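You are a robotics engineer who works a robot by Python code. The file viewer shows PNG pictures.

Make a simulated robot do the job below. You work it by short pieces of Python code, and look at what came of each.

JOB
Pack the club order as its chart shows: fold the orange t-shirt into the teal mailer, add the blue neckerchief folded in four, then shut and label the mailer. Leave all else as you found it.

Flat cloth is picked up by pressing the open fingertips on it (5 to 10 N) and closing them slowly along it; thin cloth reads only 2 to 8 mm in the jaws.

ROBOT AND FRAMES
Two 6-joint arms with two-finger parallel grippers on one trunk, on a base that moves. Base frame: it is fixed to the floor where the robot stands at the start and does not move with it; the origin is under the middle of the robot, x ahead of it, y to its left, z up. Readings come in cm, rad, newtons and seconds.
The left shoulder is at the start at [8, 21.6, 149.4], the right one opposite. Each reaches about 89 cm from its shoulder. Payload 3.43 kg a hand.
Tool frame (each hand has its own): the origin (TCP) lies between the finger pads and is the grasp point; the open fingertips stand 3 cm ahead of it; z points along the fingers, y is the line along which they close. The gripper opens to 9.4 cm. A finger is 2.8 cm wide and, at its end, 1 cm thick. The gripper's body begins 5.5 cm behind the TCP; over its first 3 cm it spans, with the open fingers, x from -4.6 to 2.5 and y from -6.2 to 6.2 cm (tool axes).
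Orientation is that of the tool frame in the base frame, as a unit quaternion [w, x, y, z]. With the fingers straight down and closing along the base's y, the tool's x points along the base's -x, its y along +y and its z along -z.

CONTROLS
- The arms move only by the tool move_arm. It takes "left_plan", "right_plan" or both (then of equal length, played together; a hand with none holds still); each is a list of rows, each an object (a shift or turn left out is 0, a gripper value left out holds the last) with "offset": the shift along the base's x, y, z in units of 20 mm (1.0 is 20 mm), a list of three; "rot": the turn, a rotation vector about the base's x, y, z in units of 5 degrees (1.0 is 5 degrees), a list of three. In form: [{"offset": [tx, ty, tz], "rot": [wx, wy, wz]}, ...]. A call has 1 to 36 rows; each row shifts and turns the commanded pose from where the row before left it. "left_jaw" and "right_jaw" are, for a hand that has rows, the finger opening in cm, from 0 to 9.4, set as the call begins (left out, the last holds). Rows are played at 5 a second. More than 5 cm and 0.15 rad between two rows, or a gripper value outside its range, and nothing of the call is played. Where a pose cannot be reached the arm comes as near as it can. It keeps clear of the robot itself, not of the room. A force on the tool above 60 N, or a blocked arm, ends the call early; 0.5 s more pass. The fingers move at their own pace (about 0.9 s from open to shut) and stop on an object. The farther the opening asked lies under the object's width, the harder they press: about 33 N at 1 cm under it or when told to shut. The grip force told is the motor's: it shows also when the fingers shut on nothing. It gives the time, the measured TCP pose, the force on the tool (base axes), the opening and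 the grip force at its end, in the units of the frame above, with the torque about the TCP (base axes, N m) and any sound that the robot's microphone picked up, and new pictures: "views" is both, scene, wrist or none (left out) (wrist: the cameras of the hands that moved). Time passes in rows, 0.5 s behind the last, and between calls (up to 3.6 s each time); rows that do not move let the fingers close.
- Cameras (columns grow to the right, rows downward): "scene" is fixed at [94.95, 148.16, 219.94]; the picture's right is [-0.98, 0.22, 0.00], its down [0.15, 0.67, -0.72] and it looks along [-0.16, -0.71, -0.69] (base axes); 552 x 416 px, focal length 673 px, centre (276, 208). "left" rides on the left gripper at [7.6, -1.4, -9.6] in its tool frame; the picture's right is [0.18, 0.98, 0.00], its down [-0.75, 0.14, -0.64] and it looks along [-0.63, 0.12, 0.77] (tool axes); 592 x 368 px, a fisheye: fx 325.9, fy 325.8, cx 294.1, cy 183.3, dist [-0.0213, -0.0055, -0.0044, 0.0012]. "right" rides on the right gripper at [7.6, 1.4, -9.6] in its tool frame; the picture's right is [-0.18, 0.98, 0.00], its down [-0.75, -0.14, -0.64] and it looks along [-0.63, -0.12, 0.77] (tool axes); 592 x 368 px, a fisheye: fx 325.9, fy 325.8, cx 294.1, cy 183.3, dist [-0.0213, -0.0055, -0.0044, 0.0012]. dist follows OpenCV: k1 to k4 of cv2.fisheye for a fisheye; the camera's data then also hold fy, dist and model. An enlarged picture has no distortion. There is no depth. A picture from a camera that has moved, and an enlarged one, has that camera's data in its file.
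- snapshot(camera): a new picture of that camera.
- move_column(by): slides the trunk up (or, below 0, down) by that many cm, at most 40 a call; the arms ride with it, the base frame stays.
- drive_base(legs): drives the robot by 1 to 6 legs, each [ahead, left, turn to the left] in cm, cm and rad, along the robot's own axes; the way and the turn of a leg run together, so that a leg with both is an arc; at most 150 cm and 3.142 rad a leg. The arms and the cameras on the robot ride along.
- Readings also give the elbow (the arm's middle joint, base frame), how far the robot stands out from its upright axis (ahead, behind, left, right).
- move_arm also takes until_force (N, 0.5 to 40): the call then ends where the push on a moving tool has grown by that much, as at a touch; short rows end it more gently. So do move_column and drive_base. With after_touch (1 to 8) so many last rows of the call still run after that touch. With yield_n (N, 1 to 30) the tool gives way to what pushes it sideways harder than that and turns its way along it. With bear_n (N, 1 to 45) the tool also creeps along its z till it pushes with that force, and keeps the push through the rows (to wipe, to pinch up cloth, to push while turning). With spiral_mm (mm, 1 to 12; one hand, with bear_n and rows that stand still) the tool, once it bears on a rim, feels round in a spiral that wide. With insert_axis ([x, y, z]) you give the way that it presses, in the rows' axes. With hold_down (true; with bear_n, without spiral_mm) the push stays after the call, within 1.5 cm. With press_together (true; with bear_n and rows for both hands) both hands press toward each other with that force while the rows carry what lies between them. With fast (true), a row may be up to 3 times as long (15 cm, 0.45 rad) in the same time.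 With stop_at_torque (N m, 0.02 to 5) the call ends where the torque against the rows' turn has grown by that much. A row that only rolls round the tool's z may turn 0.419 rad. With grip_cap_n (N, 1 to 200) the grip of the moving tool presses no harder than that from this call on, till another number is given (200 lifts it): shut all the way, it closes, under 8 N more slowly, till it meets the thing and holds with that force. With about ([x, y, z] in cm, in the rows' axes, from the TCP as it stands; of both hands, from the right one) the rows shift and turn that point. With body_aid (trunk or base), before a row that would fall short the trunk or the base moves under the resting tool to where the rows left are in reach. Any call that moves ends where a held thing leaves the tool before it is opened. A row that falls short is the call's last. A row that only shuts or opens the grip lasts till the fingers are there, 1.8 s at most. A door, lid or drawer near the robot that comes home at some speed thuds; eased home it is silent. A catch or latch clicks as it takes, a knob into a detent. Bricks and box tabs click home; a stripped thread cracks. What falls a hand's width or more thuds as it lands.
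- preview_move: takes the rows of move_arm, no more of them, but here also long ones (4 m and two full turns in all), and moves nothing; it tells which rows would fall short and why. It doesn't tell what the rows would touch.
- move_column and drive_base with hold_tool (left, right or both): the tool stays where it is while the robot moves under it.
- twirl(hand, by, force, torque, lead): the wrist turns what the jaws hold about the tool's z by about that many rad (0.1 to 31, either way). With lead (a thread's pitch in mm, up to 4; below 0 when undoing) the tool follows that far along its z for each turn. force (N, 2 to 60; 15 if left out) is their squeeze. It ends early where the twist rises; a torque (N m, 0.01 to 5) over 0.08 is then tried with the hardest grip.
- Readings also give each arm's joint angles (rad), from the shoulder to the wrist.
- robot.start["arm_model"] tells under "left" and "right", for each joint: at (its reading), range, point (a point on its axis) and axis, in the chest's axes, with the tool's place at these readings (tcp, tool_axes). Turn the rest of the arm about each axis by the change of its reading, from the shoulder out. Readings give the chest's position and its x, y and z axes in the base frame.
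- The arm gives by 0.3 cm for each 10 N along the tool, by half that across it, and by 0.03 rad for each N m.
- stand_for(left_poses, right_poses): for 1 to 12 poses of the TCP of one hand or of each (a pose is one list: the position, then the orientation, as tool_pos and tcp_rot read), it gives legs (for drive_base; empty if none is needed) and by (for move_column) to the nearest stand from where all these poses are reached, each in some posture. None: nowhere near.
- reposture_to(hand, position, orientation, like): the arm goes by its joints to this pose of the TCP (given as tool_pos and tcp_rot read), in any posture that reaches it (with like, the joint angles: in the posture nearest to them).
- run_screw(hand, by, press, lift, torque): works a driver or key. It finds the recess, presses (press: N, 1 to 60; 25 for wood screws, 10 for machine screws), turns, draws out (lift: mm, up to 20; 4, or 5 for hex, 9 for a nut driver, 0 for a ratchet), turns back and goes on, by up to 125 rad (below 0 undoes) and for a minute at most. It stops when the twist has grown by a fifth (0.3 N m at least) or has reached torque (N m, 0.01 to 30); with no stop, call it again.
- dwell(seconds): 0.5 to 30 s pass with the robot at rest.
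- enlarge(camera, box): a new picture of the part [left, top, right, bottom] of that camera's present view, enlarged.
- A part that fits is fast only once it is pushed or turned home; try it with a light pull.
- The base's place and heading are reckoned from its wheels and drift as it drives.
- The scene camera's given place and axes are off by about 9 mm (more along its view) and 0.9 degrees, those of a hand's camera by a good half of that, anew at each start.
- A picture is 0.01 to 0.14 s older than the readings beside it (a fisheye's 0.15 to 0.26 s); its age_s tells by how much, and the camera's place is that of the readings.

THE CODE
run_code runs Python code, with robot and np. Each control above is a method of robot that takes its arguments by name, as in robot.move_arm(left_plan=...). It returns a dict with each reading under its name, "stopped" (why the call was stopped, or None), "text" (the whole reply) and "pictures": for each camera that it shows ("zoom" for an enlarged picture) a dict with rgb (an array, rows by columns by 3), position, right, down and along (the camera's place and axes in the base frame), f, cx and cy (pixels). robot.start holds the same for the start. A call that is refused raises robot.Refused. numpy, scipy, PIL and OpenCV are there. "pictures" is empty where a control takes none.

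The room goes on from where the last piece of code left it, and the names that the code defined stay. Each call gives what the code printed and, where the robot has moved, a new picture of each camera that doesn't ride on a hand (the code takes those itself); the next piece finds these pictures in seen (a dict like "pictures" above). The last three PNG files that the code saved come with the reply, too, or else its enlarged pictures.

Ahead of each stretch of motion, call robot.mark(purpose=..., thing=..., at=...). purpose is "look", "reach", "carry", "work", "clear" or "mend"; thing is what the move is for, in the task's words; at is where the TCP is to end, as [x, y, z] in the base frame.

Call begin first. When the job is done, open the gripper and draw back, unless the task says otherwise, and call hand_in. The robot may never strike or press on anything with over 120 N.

Request:
begin()

```text
The code runs in /workdir/runs/start0.
clock: 0.0
left_tool_pos: [52.16, 36.76, 105.42]
left_tcp_rot: [0.0, 0.0, 1.0, 0.0]
left_force: [0.0, 0.0, 0.0]
left_ft_torque: [0.0, 0.0, 0.0]
left_grip_width: 9.41
left_grip_force: 0.1
left_joint angles: [0.332, 0.356, 0.0, 1.625, 0.0, -1.979, -0.332]
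left_elbow: [23.2, 26.8, 116.7]
right_tool_pos: [49.76, -51.46, 98.46]
right_tcp_rot: [0.0, 0.0, 1.0, 0.0]
right_force: [0.0, 0.0, 0.0]
right_ft_torque: [0.0, 0.0, 0.0]
right_grip_width: 9.41
right_grip_force: 0.0
right_joint angles: [0.621, 0.459, 0.0, 1.241, 0.0, -1.702, -0.621]
right_elbow: [23.8, -32.8, 118.6]
trunk travel left (down, up): [-82.5, 1.5]
robot x, y, heading: [-0.15, -0.01, -0.0]
stands out: [57.0, 33.0, 43.0, 58.0]
chest position: [0.04, -0.01, 149.39]
chest axes: [[1.0, 0.0, -0.0002], [0.0, 1.0, 0.0], [0.0002, 0.0, 1.0]]
at 0 s; pictures: scene
```

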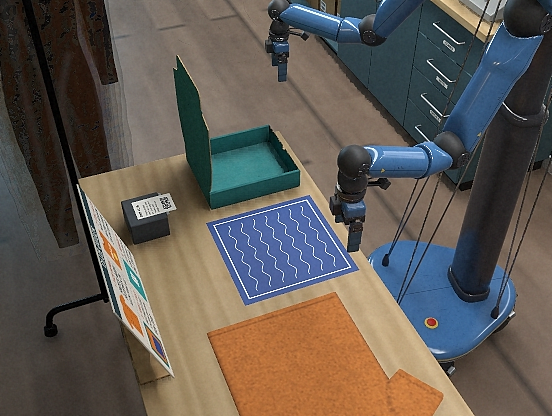

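```python
from PIL import Image
import numpy as np
print(robot.start.keys())
def save(p,name,s=1):
    im=Image.fromarray(p['rgb'])
    if s!=1: im=im.resize((int(im.width*s),int(im.height*s)),Image.LANCZOS)
    im.save(name)
L=robot.snapshot(camera='left'); R=robot.snapshot(camera='right')
print(L['pictures'].keys())
pl=L['pictures']['left'];pr=R['pictures']['right']
print({k:v for k,v in pl.items() if k!='rgb'})
save(pl,'l.png',2);save(pr,'r.png',2)
z=robot.enlarge(camera='scene',box=[50,170,200,400])
save(z['pictures']['zoom'],'z.png')
print({k:v for k,v in z['pictures']['zoom'].items() if k!='rgb'})
print(robot.start['arm_model'])
```

```text
dict_keys(['stopped', 'text', 'clock', 'left_tool_pos', 'left_tcp_rot', 'left_force', 'left_ft_torque', 'left_grip_width', 'left_grip_force', 'left_joint angles', 'left_elbow', 'right_tool_pos', 'right_tcp_rot', 'right_force', 'right_ft_torque', 'right_grip_width', 'right_grip_force', 'right_joint angles', 'right_elbow', 'trunk travel left (down, up)', 'robot x, y, heading', 'stands out', 'chest position', 'chest axes', 'pictures', 'arm_model'])
dict_keys(['left'])
{'position': array([ 44.44,  35.39, 115.04]), 'right': array([-1.834e-01,  9.831e-01,  9.000e-04]), 'down': array([0.7531, 0.1399, 0.6428]), 'along': array([ 0.6319,  0.1185, -0.766 ]), 'f': 325.9, 'cx': 294.1, 'cy': 183.3, 'fy': 325.8, 'dist': array([-0.0213, -0.0055, -0.0044,  0.0012]), 'model': 'fisheye', 'age_s': 0.195}
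{'position': array([ 94.95, 148.16, 219.94]), 'right': array([-0.9753,  0.2211,  0.    ]), 'down': array([ 0.1525,  0.6727, -0.7241]), 'along': array([-0.1601, -0.7062, -0.6897]), 'f': 1218.0, 'cx': 499.2, 'cy': 68.7, 'age_s': 0.057}
{'left': {'at': [0.33161, 0.35517, 0.0, 1.62473, -0.00035, -1.98008, -0.33214], 'range': [[-1.8675, 1.8675], [-1.15192, 2.16421], [0.0, 0.0], [0.03491, 2.56563], [-2.86234, 2.86234], [-2.00713, 2.00713], [-3.00197, 3.00197]], 'point': [[7.96, 21.57, 10.21], [7.96, 21.57, 0.02], [11.54, 22.8, -10.17], [23.17, 26.8, -32.67], [33.38, 30.31, -32.02], [52.11, 36.76, -23.42], [52.11, 36.76, -30.42]], 'axis': [[-0.0002, 0.0, 1.0], [0.3255, -0.9455, 0.0001], [0.0, 0.0, 0.0], [0.3255, -0.9455, 0.0001], [-0.8674, -0.2987, -0.3981], [0.3257, -0.9455, -0.0002], [-0.0001, -0.0002, 1.0]], 'slides': [False, False, False, False, False, False, False], 'tcp': [52.11, 36.77, -43.92], 'tool_axes': [[-1.0, 0.0005, -0.0001], [0.0005, 1.0, 0.0002], [0.0001, 0.0002, -1.0]]}, 'right': {'at': [0.62169, 0.45902, 0.0, 1.24145, 0.00035, -1.70135, -0.62151], 'range': [[-1.8675, 1.8675], [-1.15192, 2.16421], [0.0, 0.0], [0.03491, 2.56563], [-2.86234, 2.86234], [-2.00713, 2.00713], [-3.00197, 3.00197]], 'point': [[7.96, -21.56, 10.21], [7.96, -21.56, 0.02], [11.88, -24.36, -9.72], [23.72, -32.84, -30.82], [32.31, -38.99, -33.18], [49.71, -51.46, -30.38], [49.71, -51.46, -37.38]], 'axis': [[0.0002, 0.0, -1.0], [-0.5824, -0.8129, -0.0001], [0.0, 0.0, 0.0], [-0.5824, -0.8129, -0.0001], [0.8061, -0.5775, 0.1296], [-0.5823, -0.8129, -0.0004], [-0.0002, 0.0006, -1.0]], 'slides': [False, False, False, False, False, False, False], 'tcp': [49.71, -51.45, -50.88], 'tool_axes': [[-1.0, 0.0001, 0.0002], [0.0001, 1.0, 0.0006], [-0.0002, 0.0006, -1.0]]}}
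at 0 s; pictures: l.png, r.png, z.png
```

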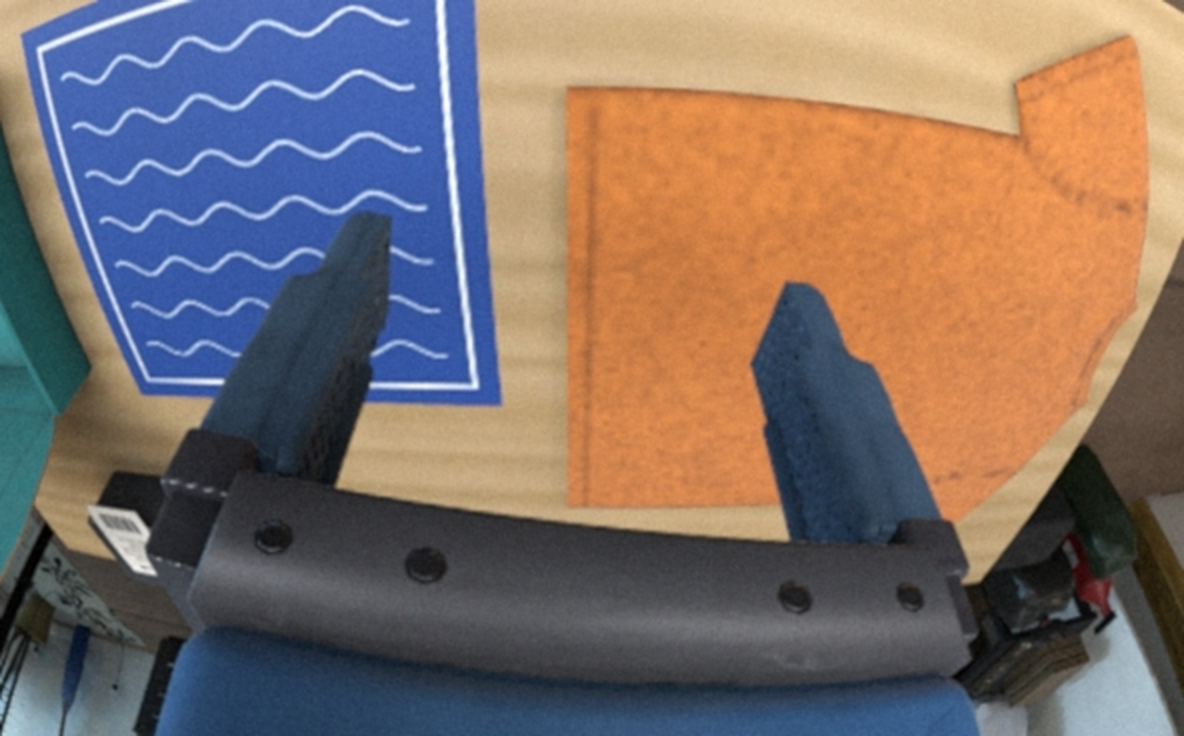

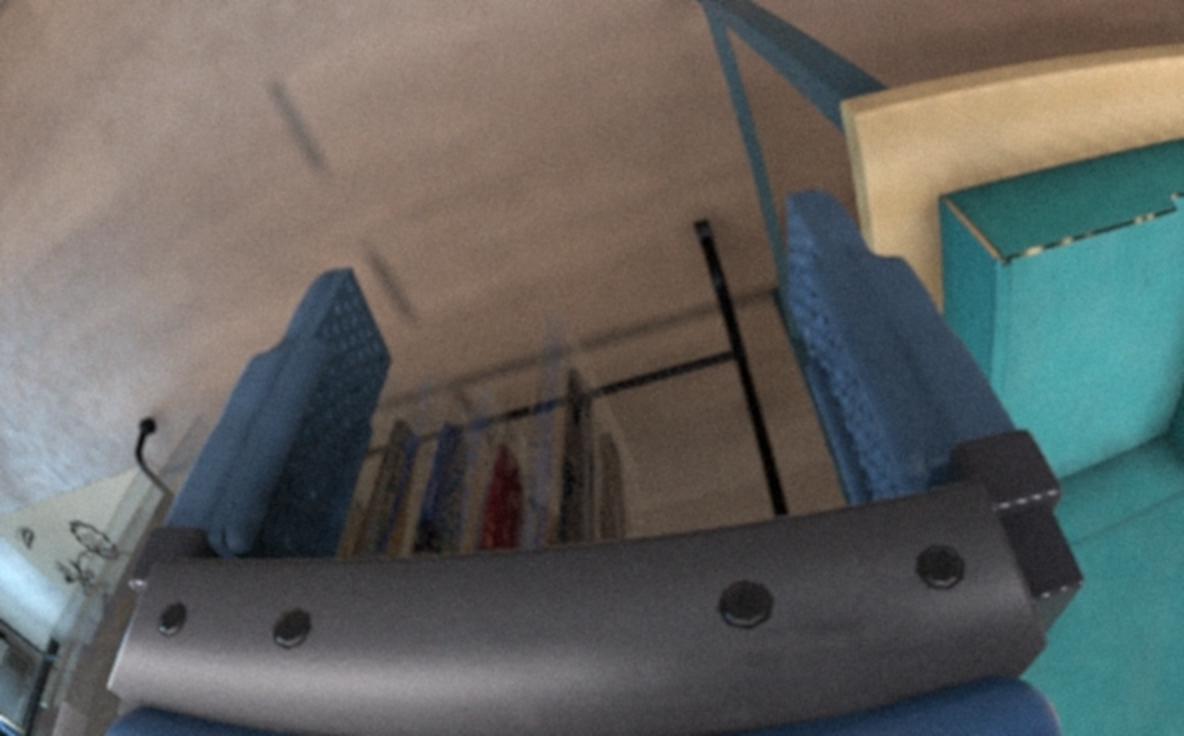

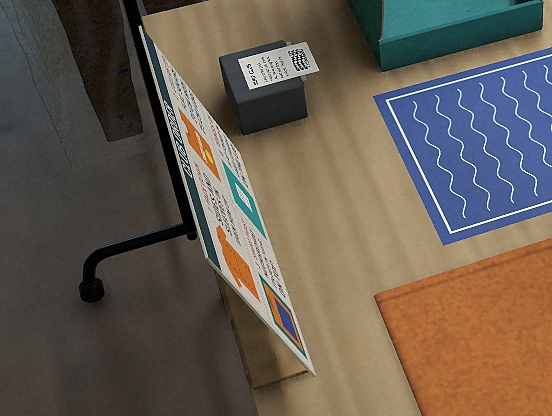

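```python
import cv2
S0=robot.snapshot(camera='scene')['pictures']['scene']
print({k:v for k,v in S0.items() if k!='rgb'})
def mosaic(box,k=6,rep=1):
    x0,y0,x1,y1=box
    W=int((x1-x0)*k);H=int((y1-y0)*k)
    acc=np.zeros((H,W,3));cnt=np.zeros((H,W,1))
    w=552/k;h=416/k
    for r in range(rep):
      for xa in np.arange(x0,x1,w*0.95):
        for ya in np.arange(y0,y1,h*0.95):
            xb=min(xa,552-w);yb=min(ya,416-h)
            z=robot.enlarge(camera='scene',box=[xb,yb,xb+w,yb+h])['pictures']['zoom']
            s=z['f']/673.0
            # zoom px u = cx + s*(X-276); mosaic m=(X-x0)*k
            M=np.array([[k/s,0,(276-x0)*k-z['cx']*k/s],[0,k/s,(208-y0)*k-z['cy']*k/s]])
            im=cv2.warpAffine(z['rgb'].astype(np.float32),M,(W,H))
            m=cv2.warpAffine(np.ones(z['rgb'].shape[:2],np.float32),M,(W,H))
            acc+=im;cnt+=m[...,None]
    return (acc/np.maximum(cnt,1e-3)).clip(0,255).astype(np.uint8)
ch=mosaic([70,175,185,385],6,3)
Image.fromarray(ch).save('ch.png')
```

```text
{'position': array([ 94.95, 148.16, 219.94]), 'right': array([-0.9753,  0.2211,  0.    ]), 'down': array([ 0.1525,  0.6727, -0.7241]), 'along': array([-0.1601, -0.7062, -0.6897]), 'f': 673.4, 'cx': 276.0, 'cy': 208.0, 'age_s': 0.057}
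at 0 s; pictures: ch.png
```

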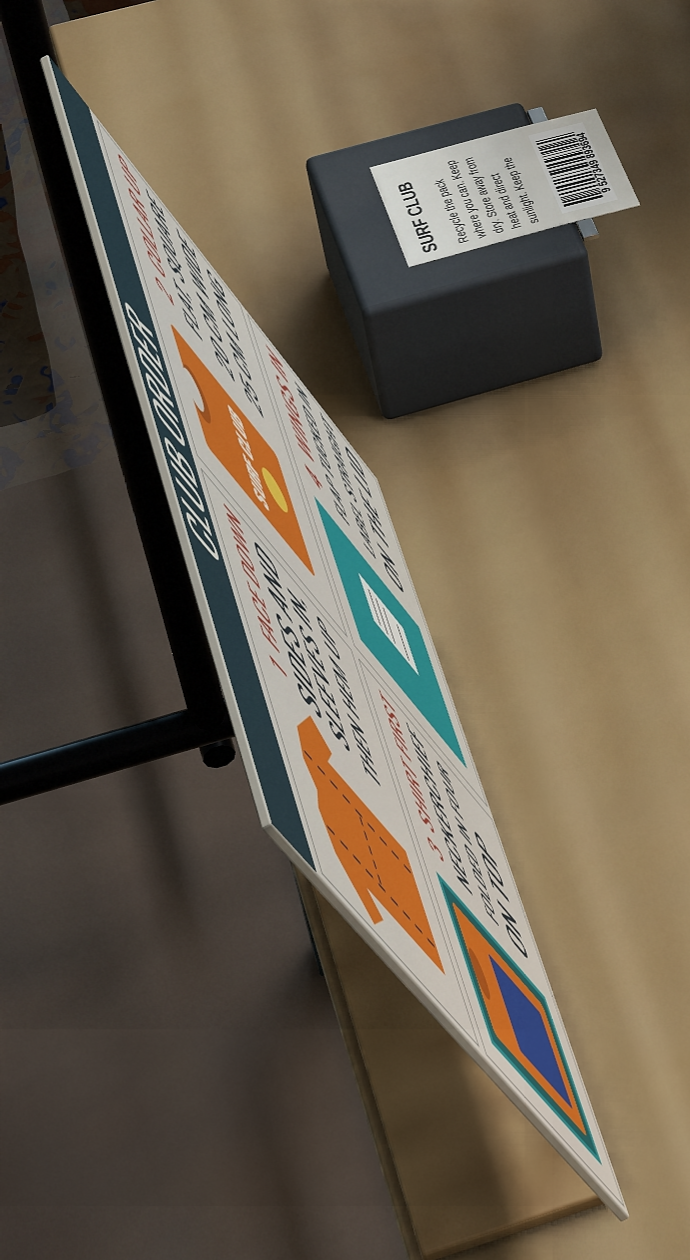

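```python
src=np.float32([[272,826],[49,57],[381,478],[627,1217]])
dst=np.float32([[20,20],[1420,20],[1420,920],[20,920]])
Hh=cv2.getPerspectiveTransform(src,dst)
Image.fromarray(cv2.warpPerspective(ch,Hh,(1440,940),flags=cv2.INTER_CUBIC)).save('ch2.png')
bx=mosaic([165,45,315,220],6,2)
Image.fromarray(bx).save('bx.png')
```

```text
at 0 s; pictures: ch2.png, bx.png
```

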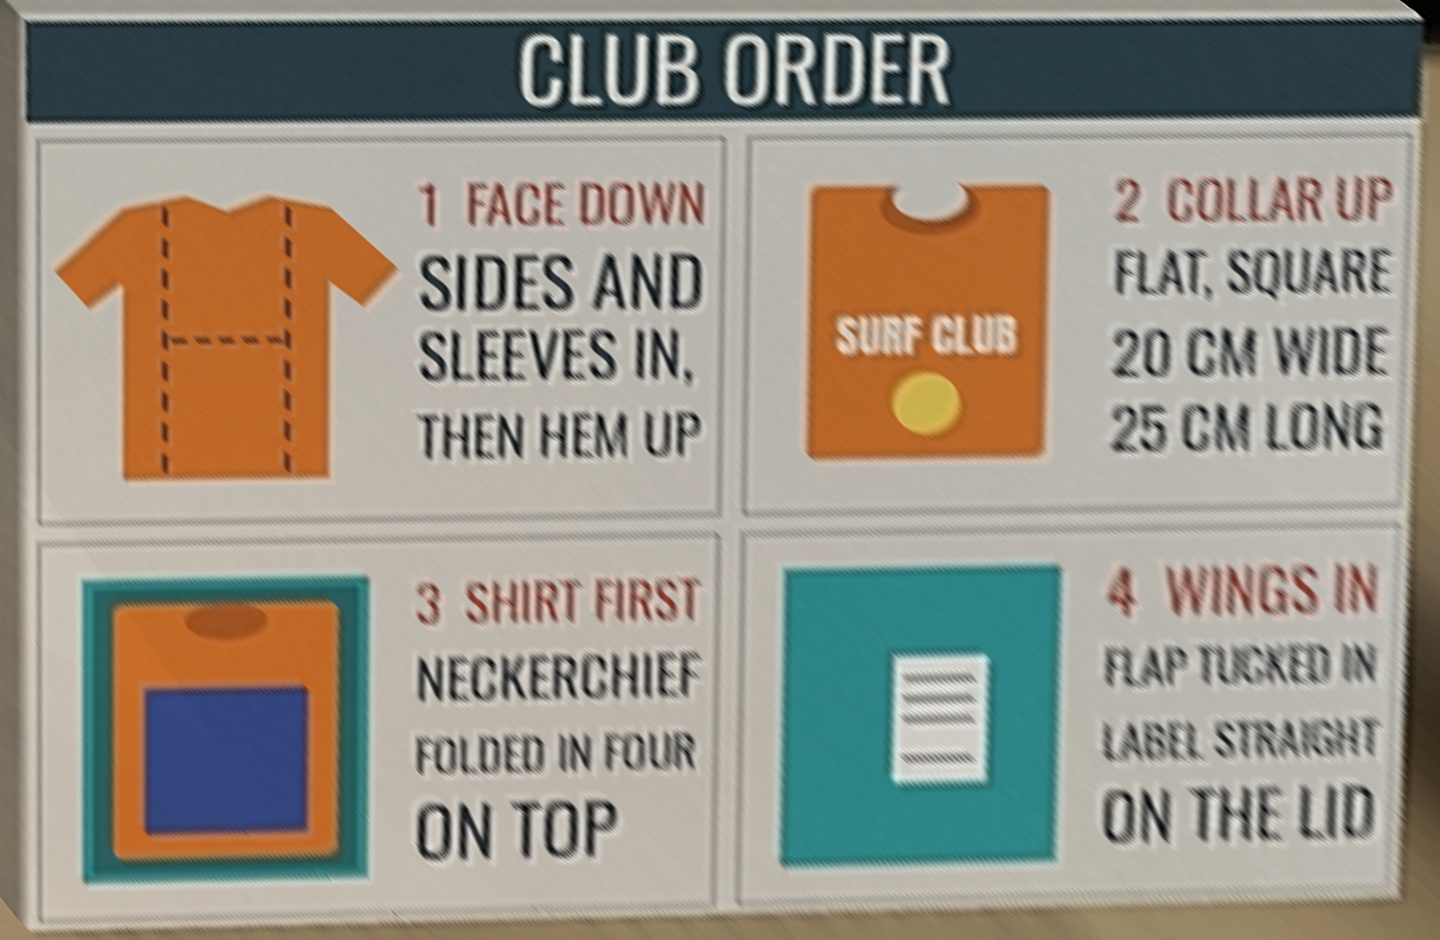

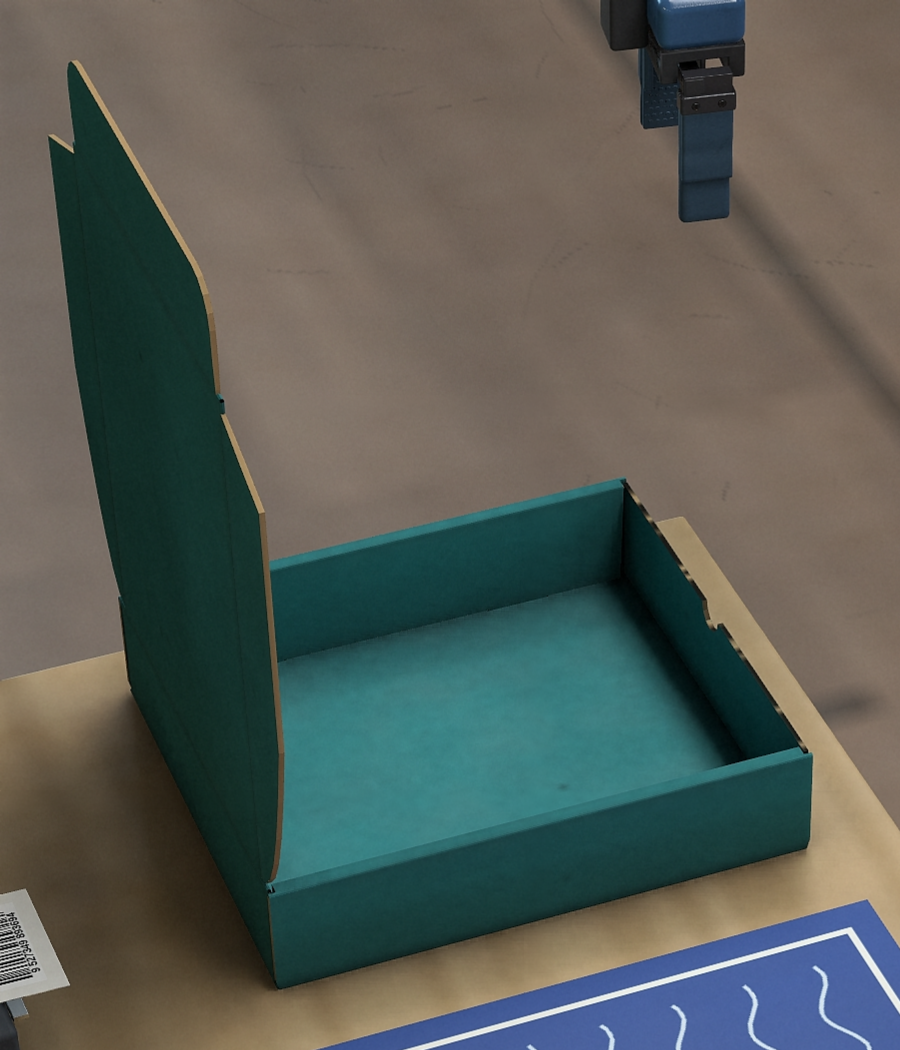

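```python
def ray(p,u,v):
    x=(u-p['cx'])/p['f']; y=(v-p['cy'])/p.get('fy',p['f'])
    if p.get('model')=='fisheye':
        td=np.hypot(x,y);k=p['dist'];t=td
        for _ in range(20):
            t=td/(1+k[0]*t**2+k[1]*t**4+k[2]*t**6+k[3]*t**8)
        d=np.array([x/td*np.sin(t),y/td*np.sin(t),np.cos(t)]) if td>1e-9 else np.array([0,0,1.])
    else: d=np.array([x,y,1.])
    w=d[0]*p['right']+d[1]*p['down']+d[2]*p['along']
    return w/np.linalg.norm(w)
def proj(p,P):
    P=np.asarray(P,float);d=P-p['position']
    x=d@p['right'];y=d@p['down'];z=d@p['along']
    if p.get('model')=='fisheye':
        r=np.hypot(x,y);t=np.arctan2(r,z);k=p['dist']
        td=t*(1+k[0]*t**2+k[1]*t**4+k[2]*t**6+k[3]*t**8)
        s=td/np.maximum(r,1e-9)
        return np.stack([p['cx']+p['f']*x*s,p['cy']+p['fy']*y*s],-1)
    return np.stack([p['cx']+p['f']*x/z,p['cy']+p['f']*y/z],-1)
def onz(p,u,v,z):
    d=ray(p,u,v);return p['position']+d*(z-p['position'][2])/d[2]
def tri(obs):
    A=np.zeros((3,3));b=np.zeros(3)
    for p,u,v in obs:
        d=ray(p,u,v);M=np.eye(3)-np.outer(d,d);A+=M;b+=M@p['position']
    X=np.linalg.solve(A,b)
    e=[np.linalg.norm(np.cross(X-p['position'],ray(p,u,v))) for p,u,v in obs]
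    return X.round(2),np.round(e,2)
m=mosaic([195,185,470,416],4,1)
Image.fromarray(m).save('m.png')
save(pl,'l.png',3)
```

```text
at 0 s; pictures: m.png, l.png
```

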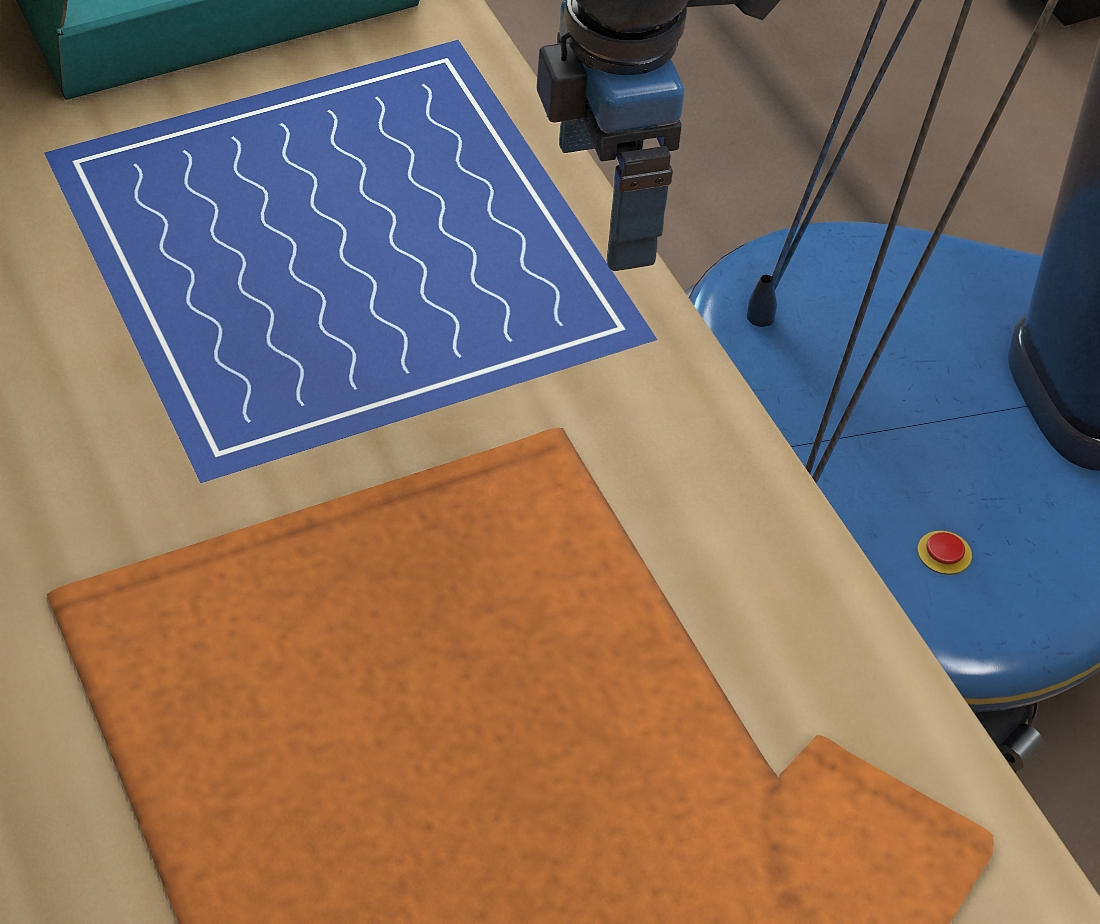

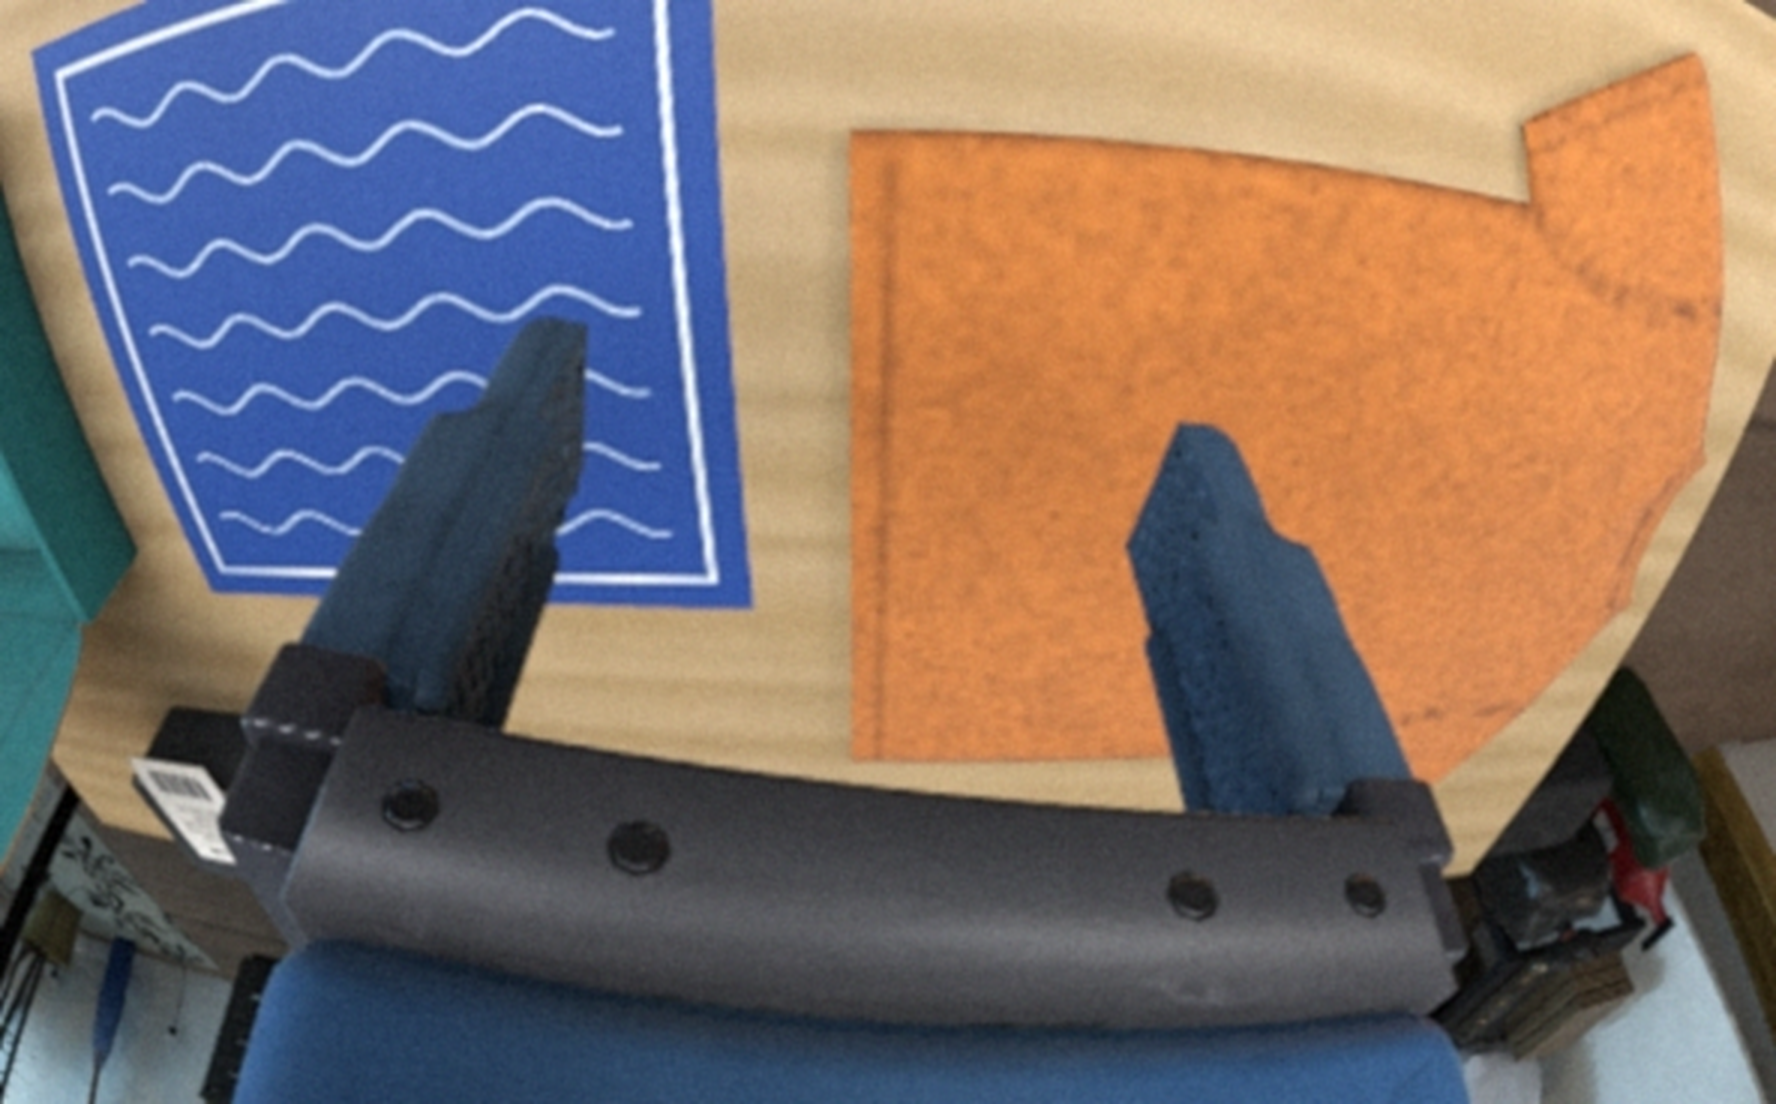

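```python
pairs={'n_near_r':((33,50),(459,40)),'n_far_r':((213,591),(45,153)),'n_far_l':((751,607),(201,483)),'hem_near':((851,130),(562,428)),'hem_far':((853,759),(47,595)),'armpit':((1529,204),(779,777)),'sl_lo':((1523,125),(819,735)),'sl_up':((1697,53),(994,836))}
for k,(a,b) in pairs.items():
    print(k,tri([(pl,a[0]/3,a[1]/3),(S0,195+b[0]/4,185+b[1]/4)]))
def topview(p,xr,yr,z,s=10):
    # image: up=+x, left=+y
    xs=np.arange(xr[1],xr[0],-1/s);ys=np.arange(yr[1],yr[0],-1/s)
    X,Y=np.meshgrid(xs,ys,indexing='ij')
    uv=proj(p,np.stack([X,Y,np.full_like(X,z)],-1)).astype(np.float32)
    im=cv2.remap(p['rgb'],uv[...,0]-0.5,uv[...,1]-0.5,cv2.INTER_CUBIC)
    im=np.ascontiguousarray(im)
    ov=im.copy()
    for x in range(int(np.ceil(xr[0]/5)*5),int(xr[1])+1,5):
        r=int(round((xr[1]-x)*s));cv2.line(ov,(0,r),(im.shape[1],r),(255,255,255),1)
    for y in range(int(np.ceil(yr[0]/5)*5),int(yr[1])+1,5):
        c=int(round((yr[1]-y)*s));cv2.line(ov,(c,0),(c,im.shape[0]),(255,255,255),1)
    im=cv2.addWeighted(im,0.75,ov,0.25,0)
    for x in range(int(np.ceil(xr[0]/5)*5),int(xr[1])+1,5):
        r=int(round((xr[1]-x)*s));cv2.putText(im,str(x),(2,r+4),cv2.FONT_HERSHEY_SIMPLEX,0.45,(255,255,0),1)
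    for y in range(int(np.ceil(yr[0]/5)*5),int(yr[1])+1,5):
        c=int(round((yr[1]-y)*s));cv2.putText(im,str(y),(c-10,14),cv2.FONT_HERSHEY_SIMPLEX,0.45,(255,255,0),1)
    return im
```

```text
n_near_r (array([50.76, -0.18, 80.54]), array([1.56, 1.56]))
n_far_r (array([83.81,  3.33, 78.8 ]), array([1.5, 1.5]))
n_far_l (array([78.87, 36.06, 77.86]), array([1.39, 1.39]))
hem_near (array([54.03, 36.73, 76.75]), array([1.08, 1.08]))
hem_far (array([90.16, 43.16, 78.2 ]), array([1.25, 1.25]))
armpit (array([48.88, 66.95, 77.59]), array([0.54, 0.54]))
sl_lo (array([45.49, 64.77, 77.64]), array([0.51, 0.51]))
sl_up (array([37.49, 73.79, 77.75]), array([0.15, 0.15]))
at 0 s; pictures: none, as the robot has not moved
```

```python
print(proj(S0,[52.16,42.46,102.42]), (195+633/4,185+267/4))
print(proj(S0,[49.76,-45.76,95.46]), (165+705/6,45+220/6))
for n,p,t in (('l',pl,np.array([52.16,36.76,105.42])),('r',pr,np.array([49.76,-51.46,98.46]))):
    im=cv2.resize(p['rgb'],None,fx=3,fy=3,interpolation=cv2.INTER_CUBIC)
    for sx in(-1.4,1.4):
        for sy in (-5.7,-4.7,4.7,5.7):
            uv=proj(p,t+[sx,sy,-3])*3
            cv2.circle(im,(int(uv[0]),int(uv[1])),3,(255,0,0),-1)
    Image.fromarray(im).save(n+'.png')
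Image.fromarray(topview(S0,(30,115),(-50,100),77.5,8)).save('t.png')
```

```text
[352.07231136 238.93119074] (353.25, 251.75)
[279.50727887  69.81160814] (282.5, 81.66666666666666)
at 0 s; pictures: l.png, r.png, t.png
```

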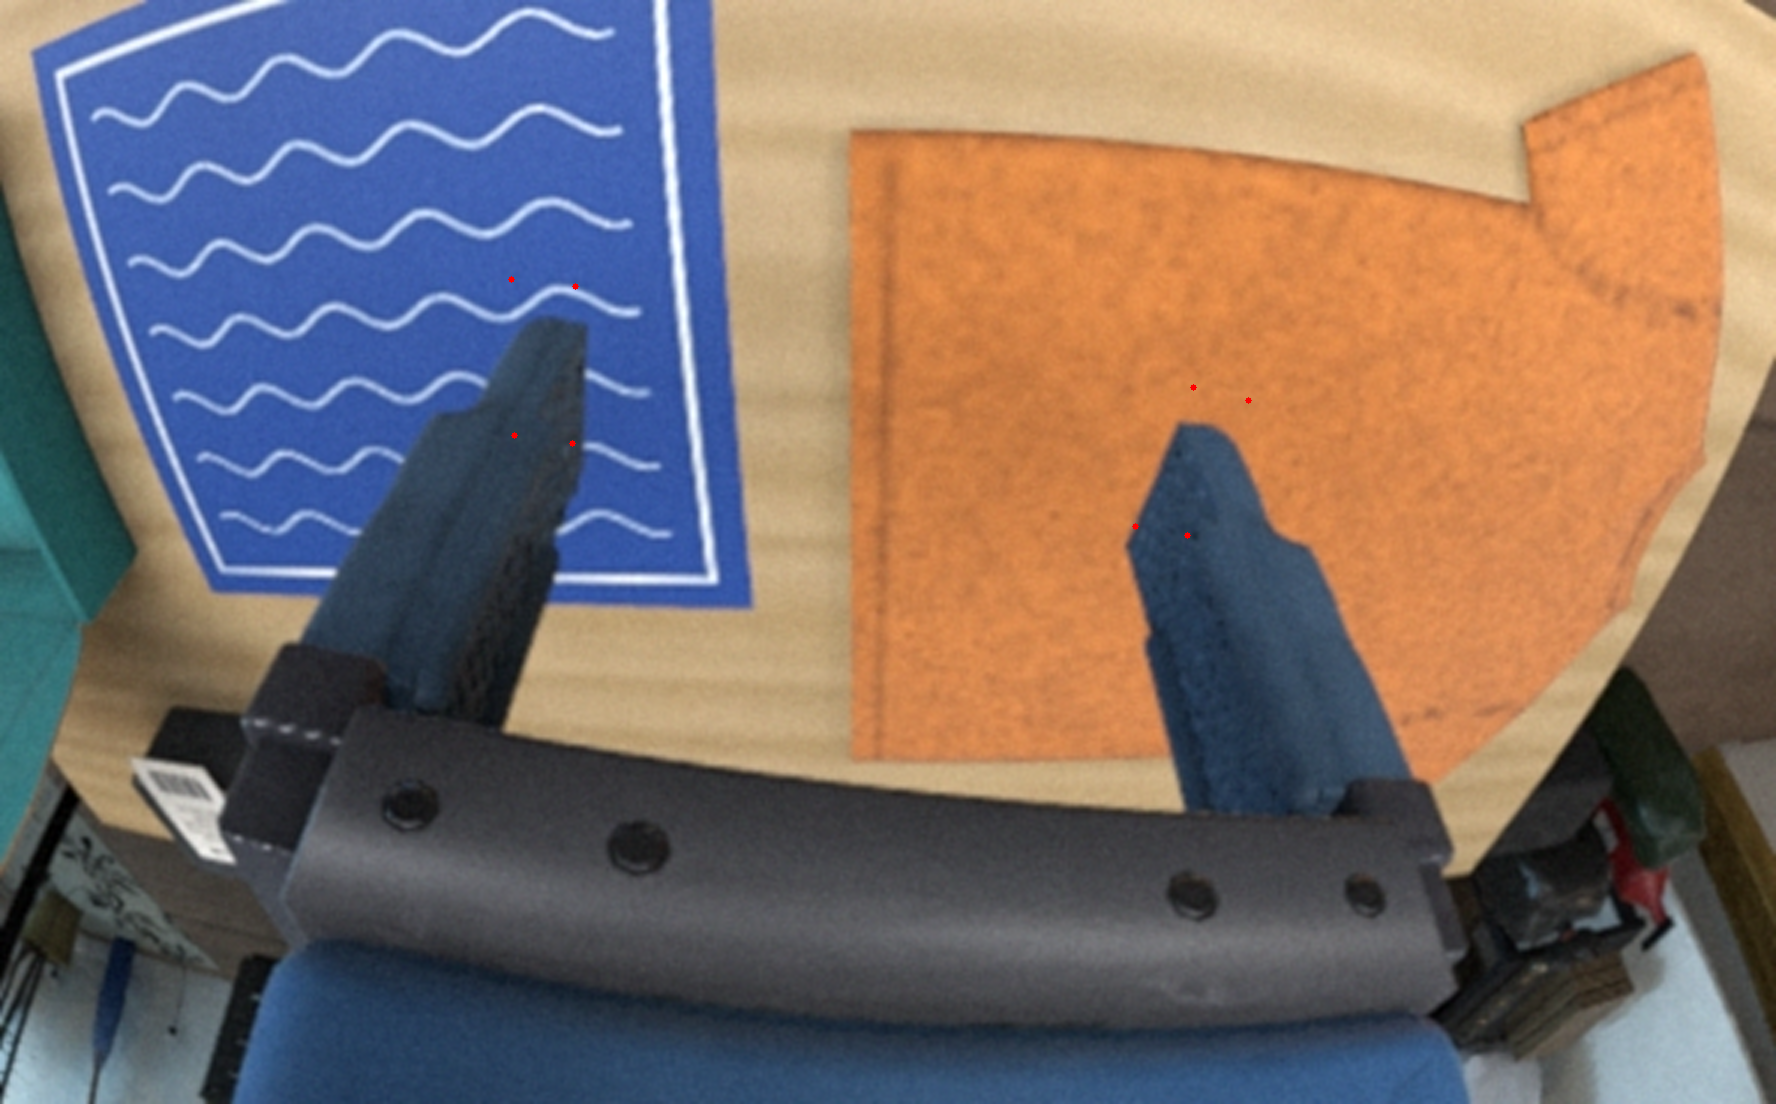

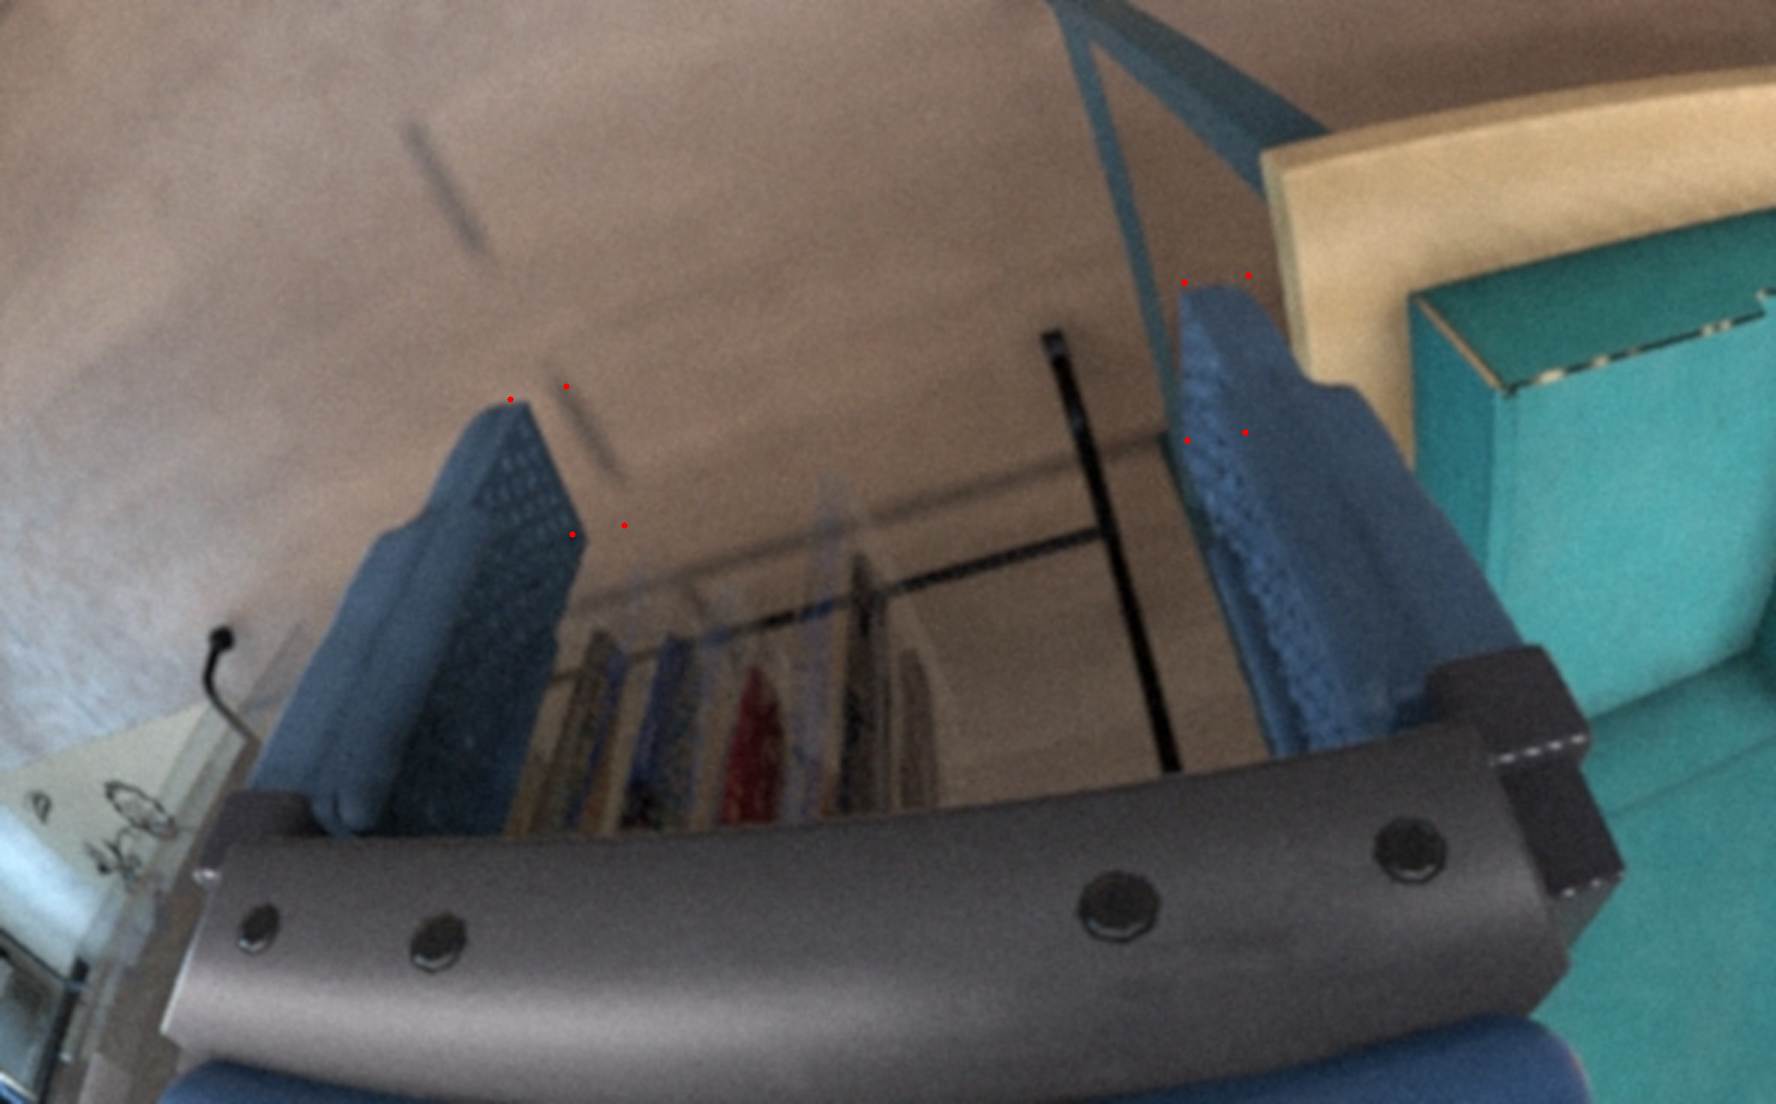

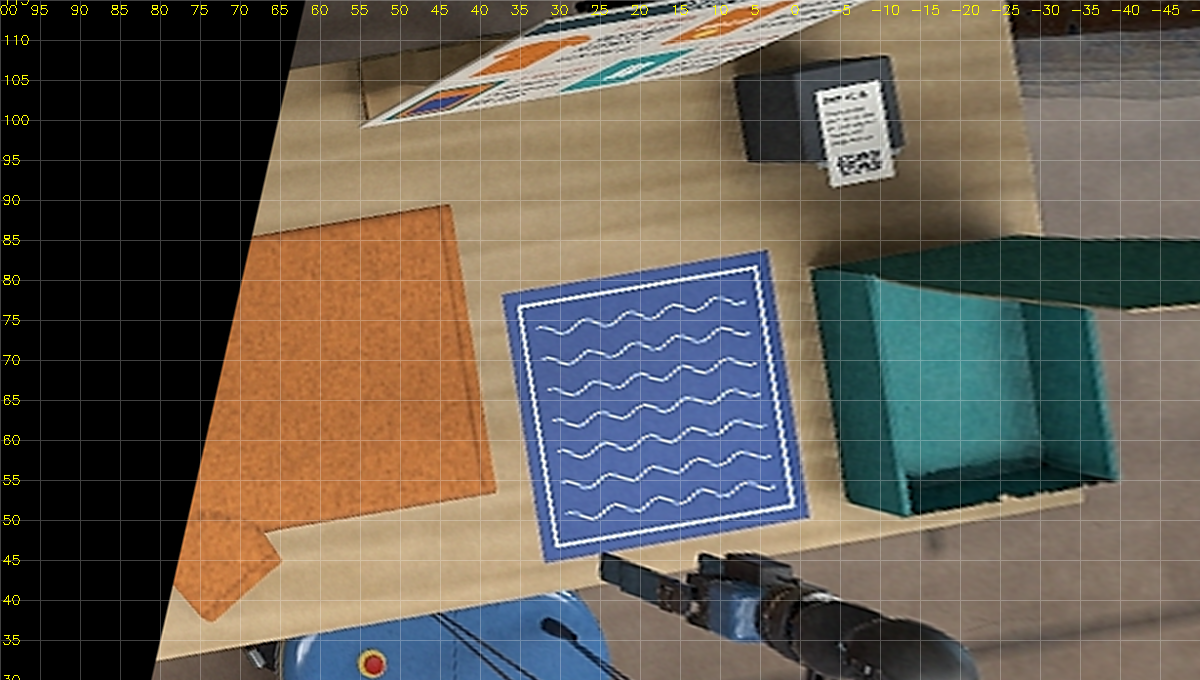

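```python
m=mosaic([330,0,552,416],3,1)
Image.fromarray(m).save('m.png')
z1=robot.enlarge(camera='scene',box=[325,190,385,260])['pictures']['zoom'];save(z1,'z1.png',2)
z2=robot.enlarge(camera='scene',box=[255,25,315,95])['pictures']['zoom'];save(z2,'z2.png',2)
print([ (z['f'],z['cx'],z['cy'],z['rgb'].shape) for z in (z1,z2)])
```

```text
[(4002.0, -193.5, 107.0, (416, 552, 3)), (4002.0, 222.5, 1087.5, (416, 552, 3))]
at 0 s; pictures: m.png, z1.png, z2.png
```

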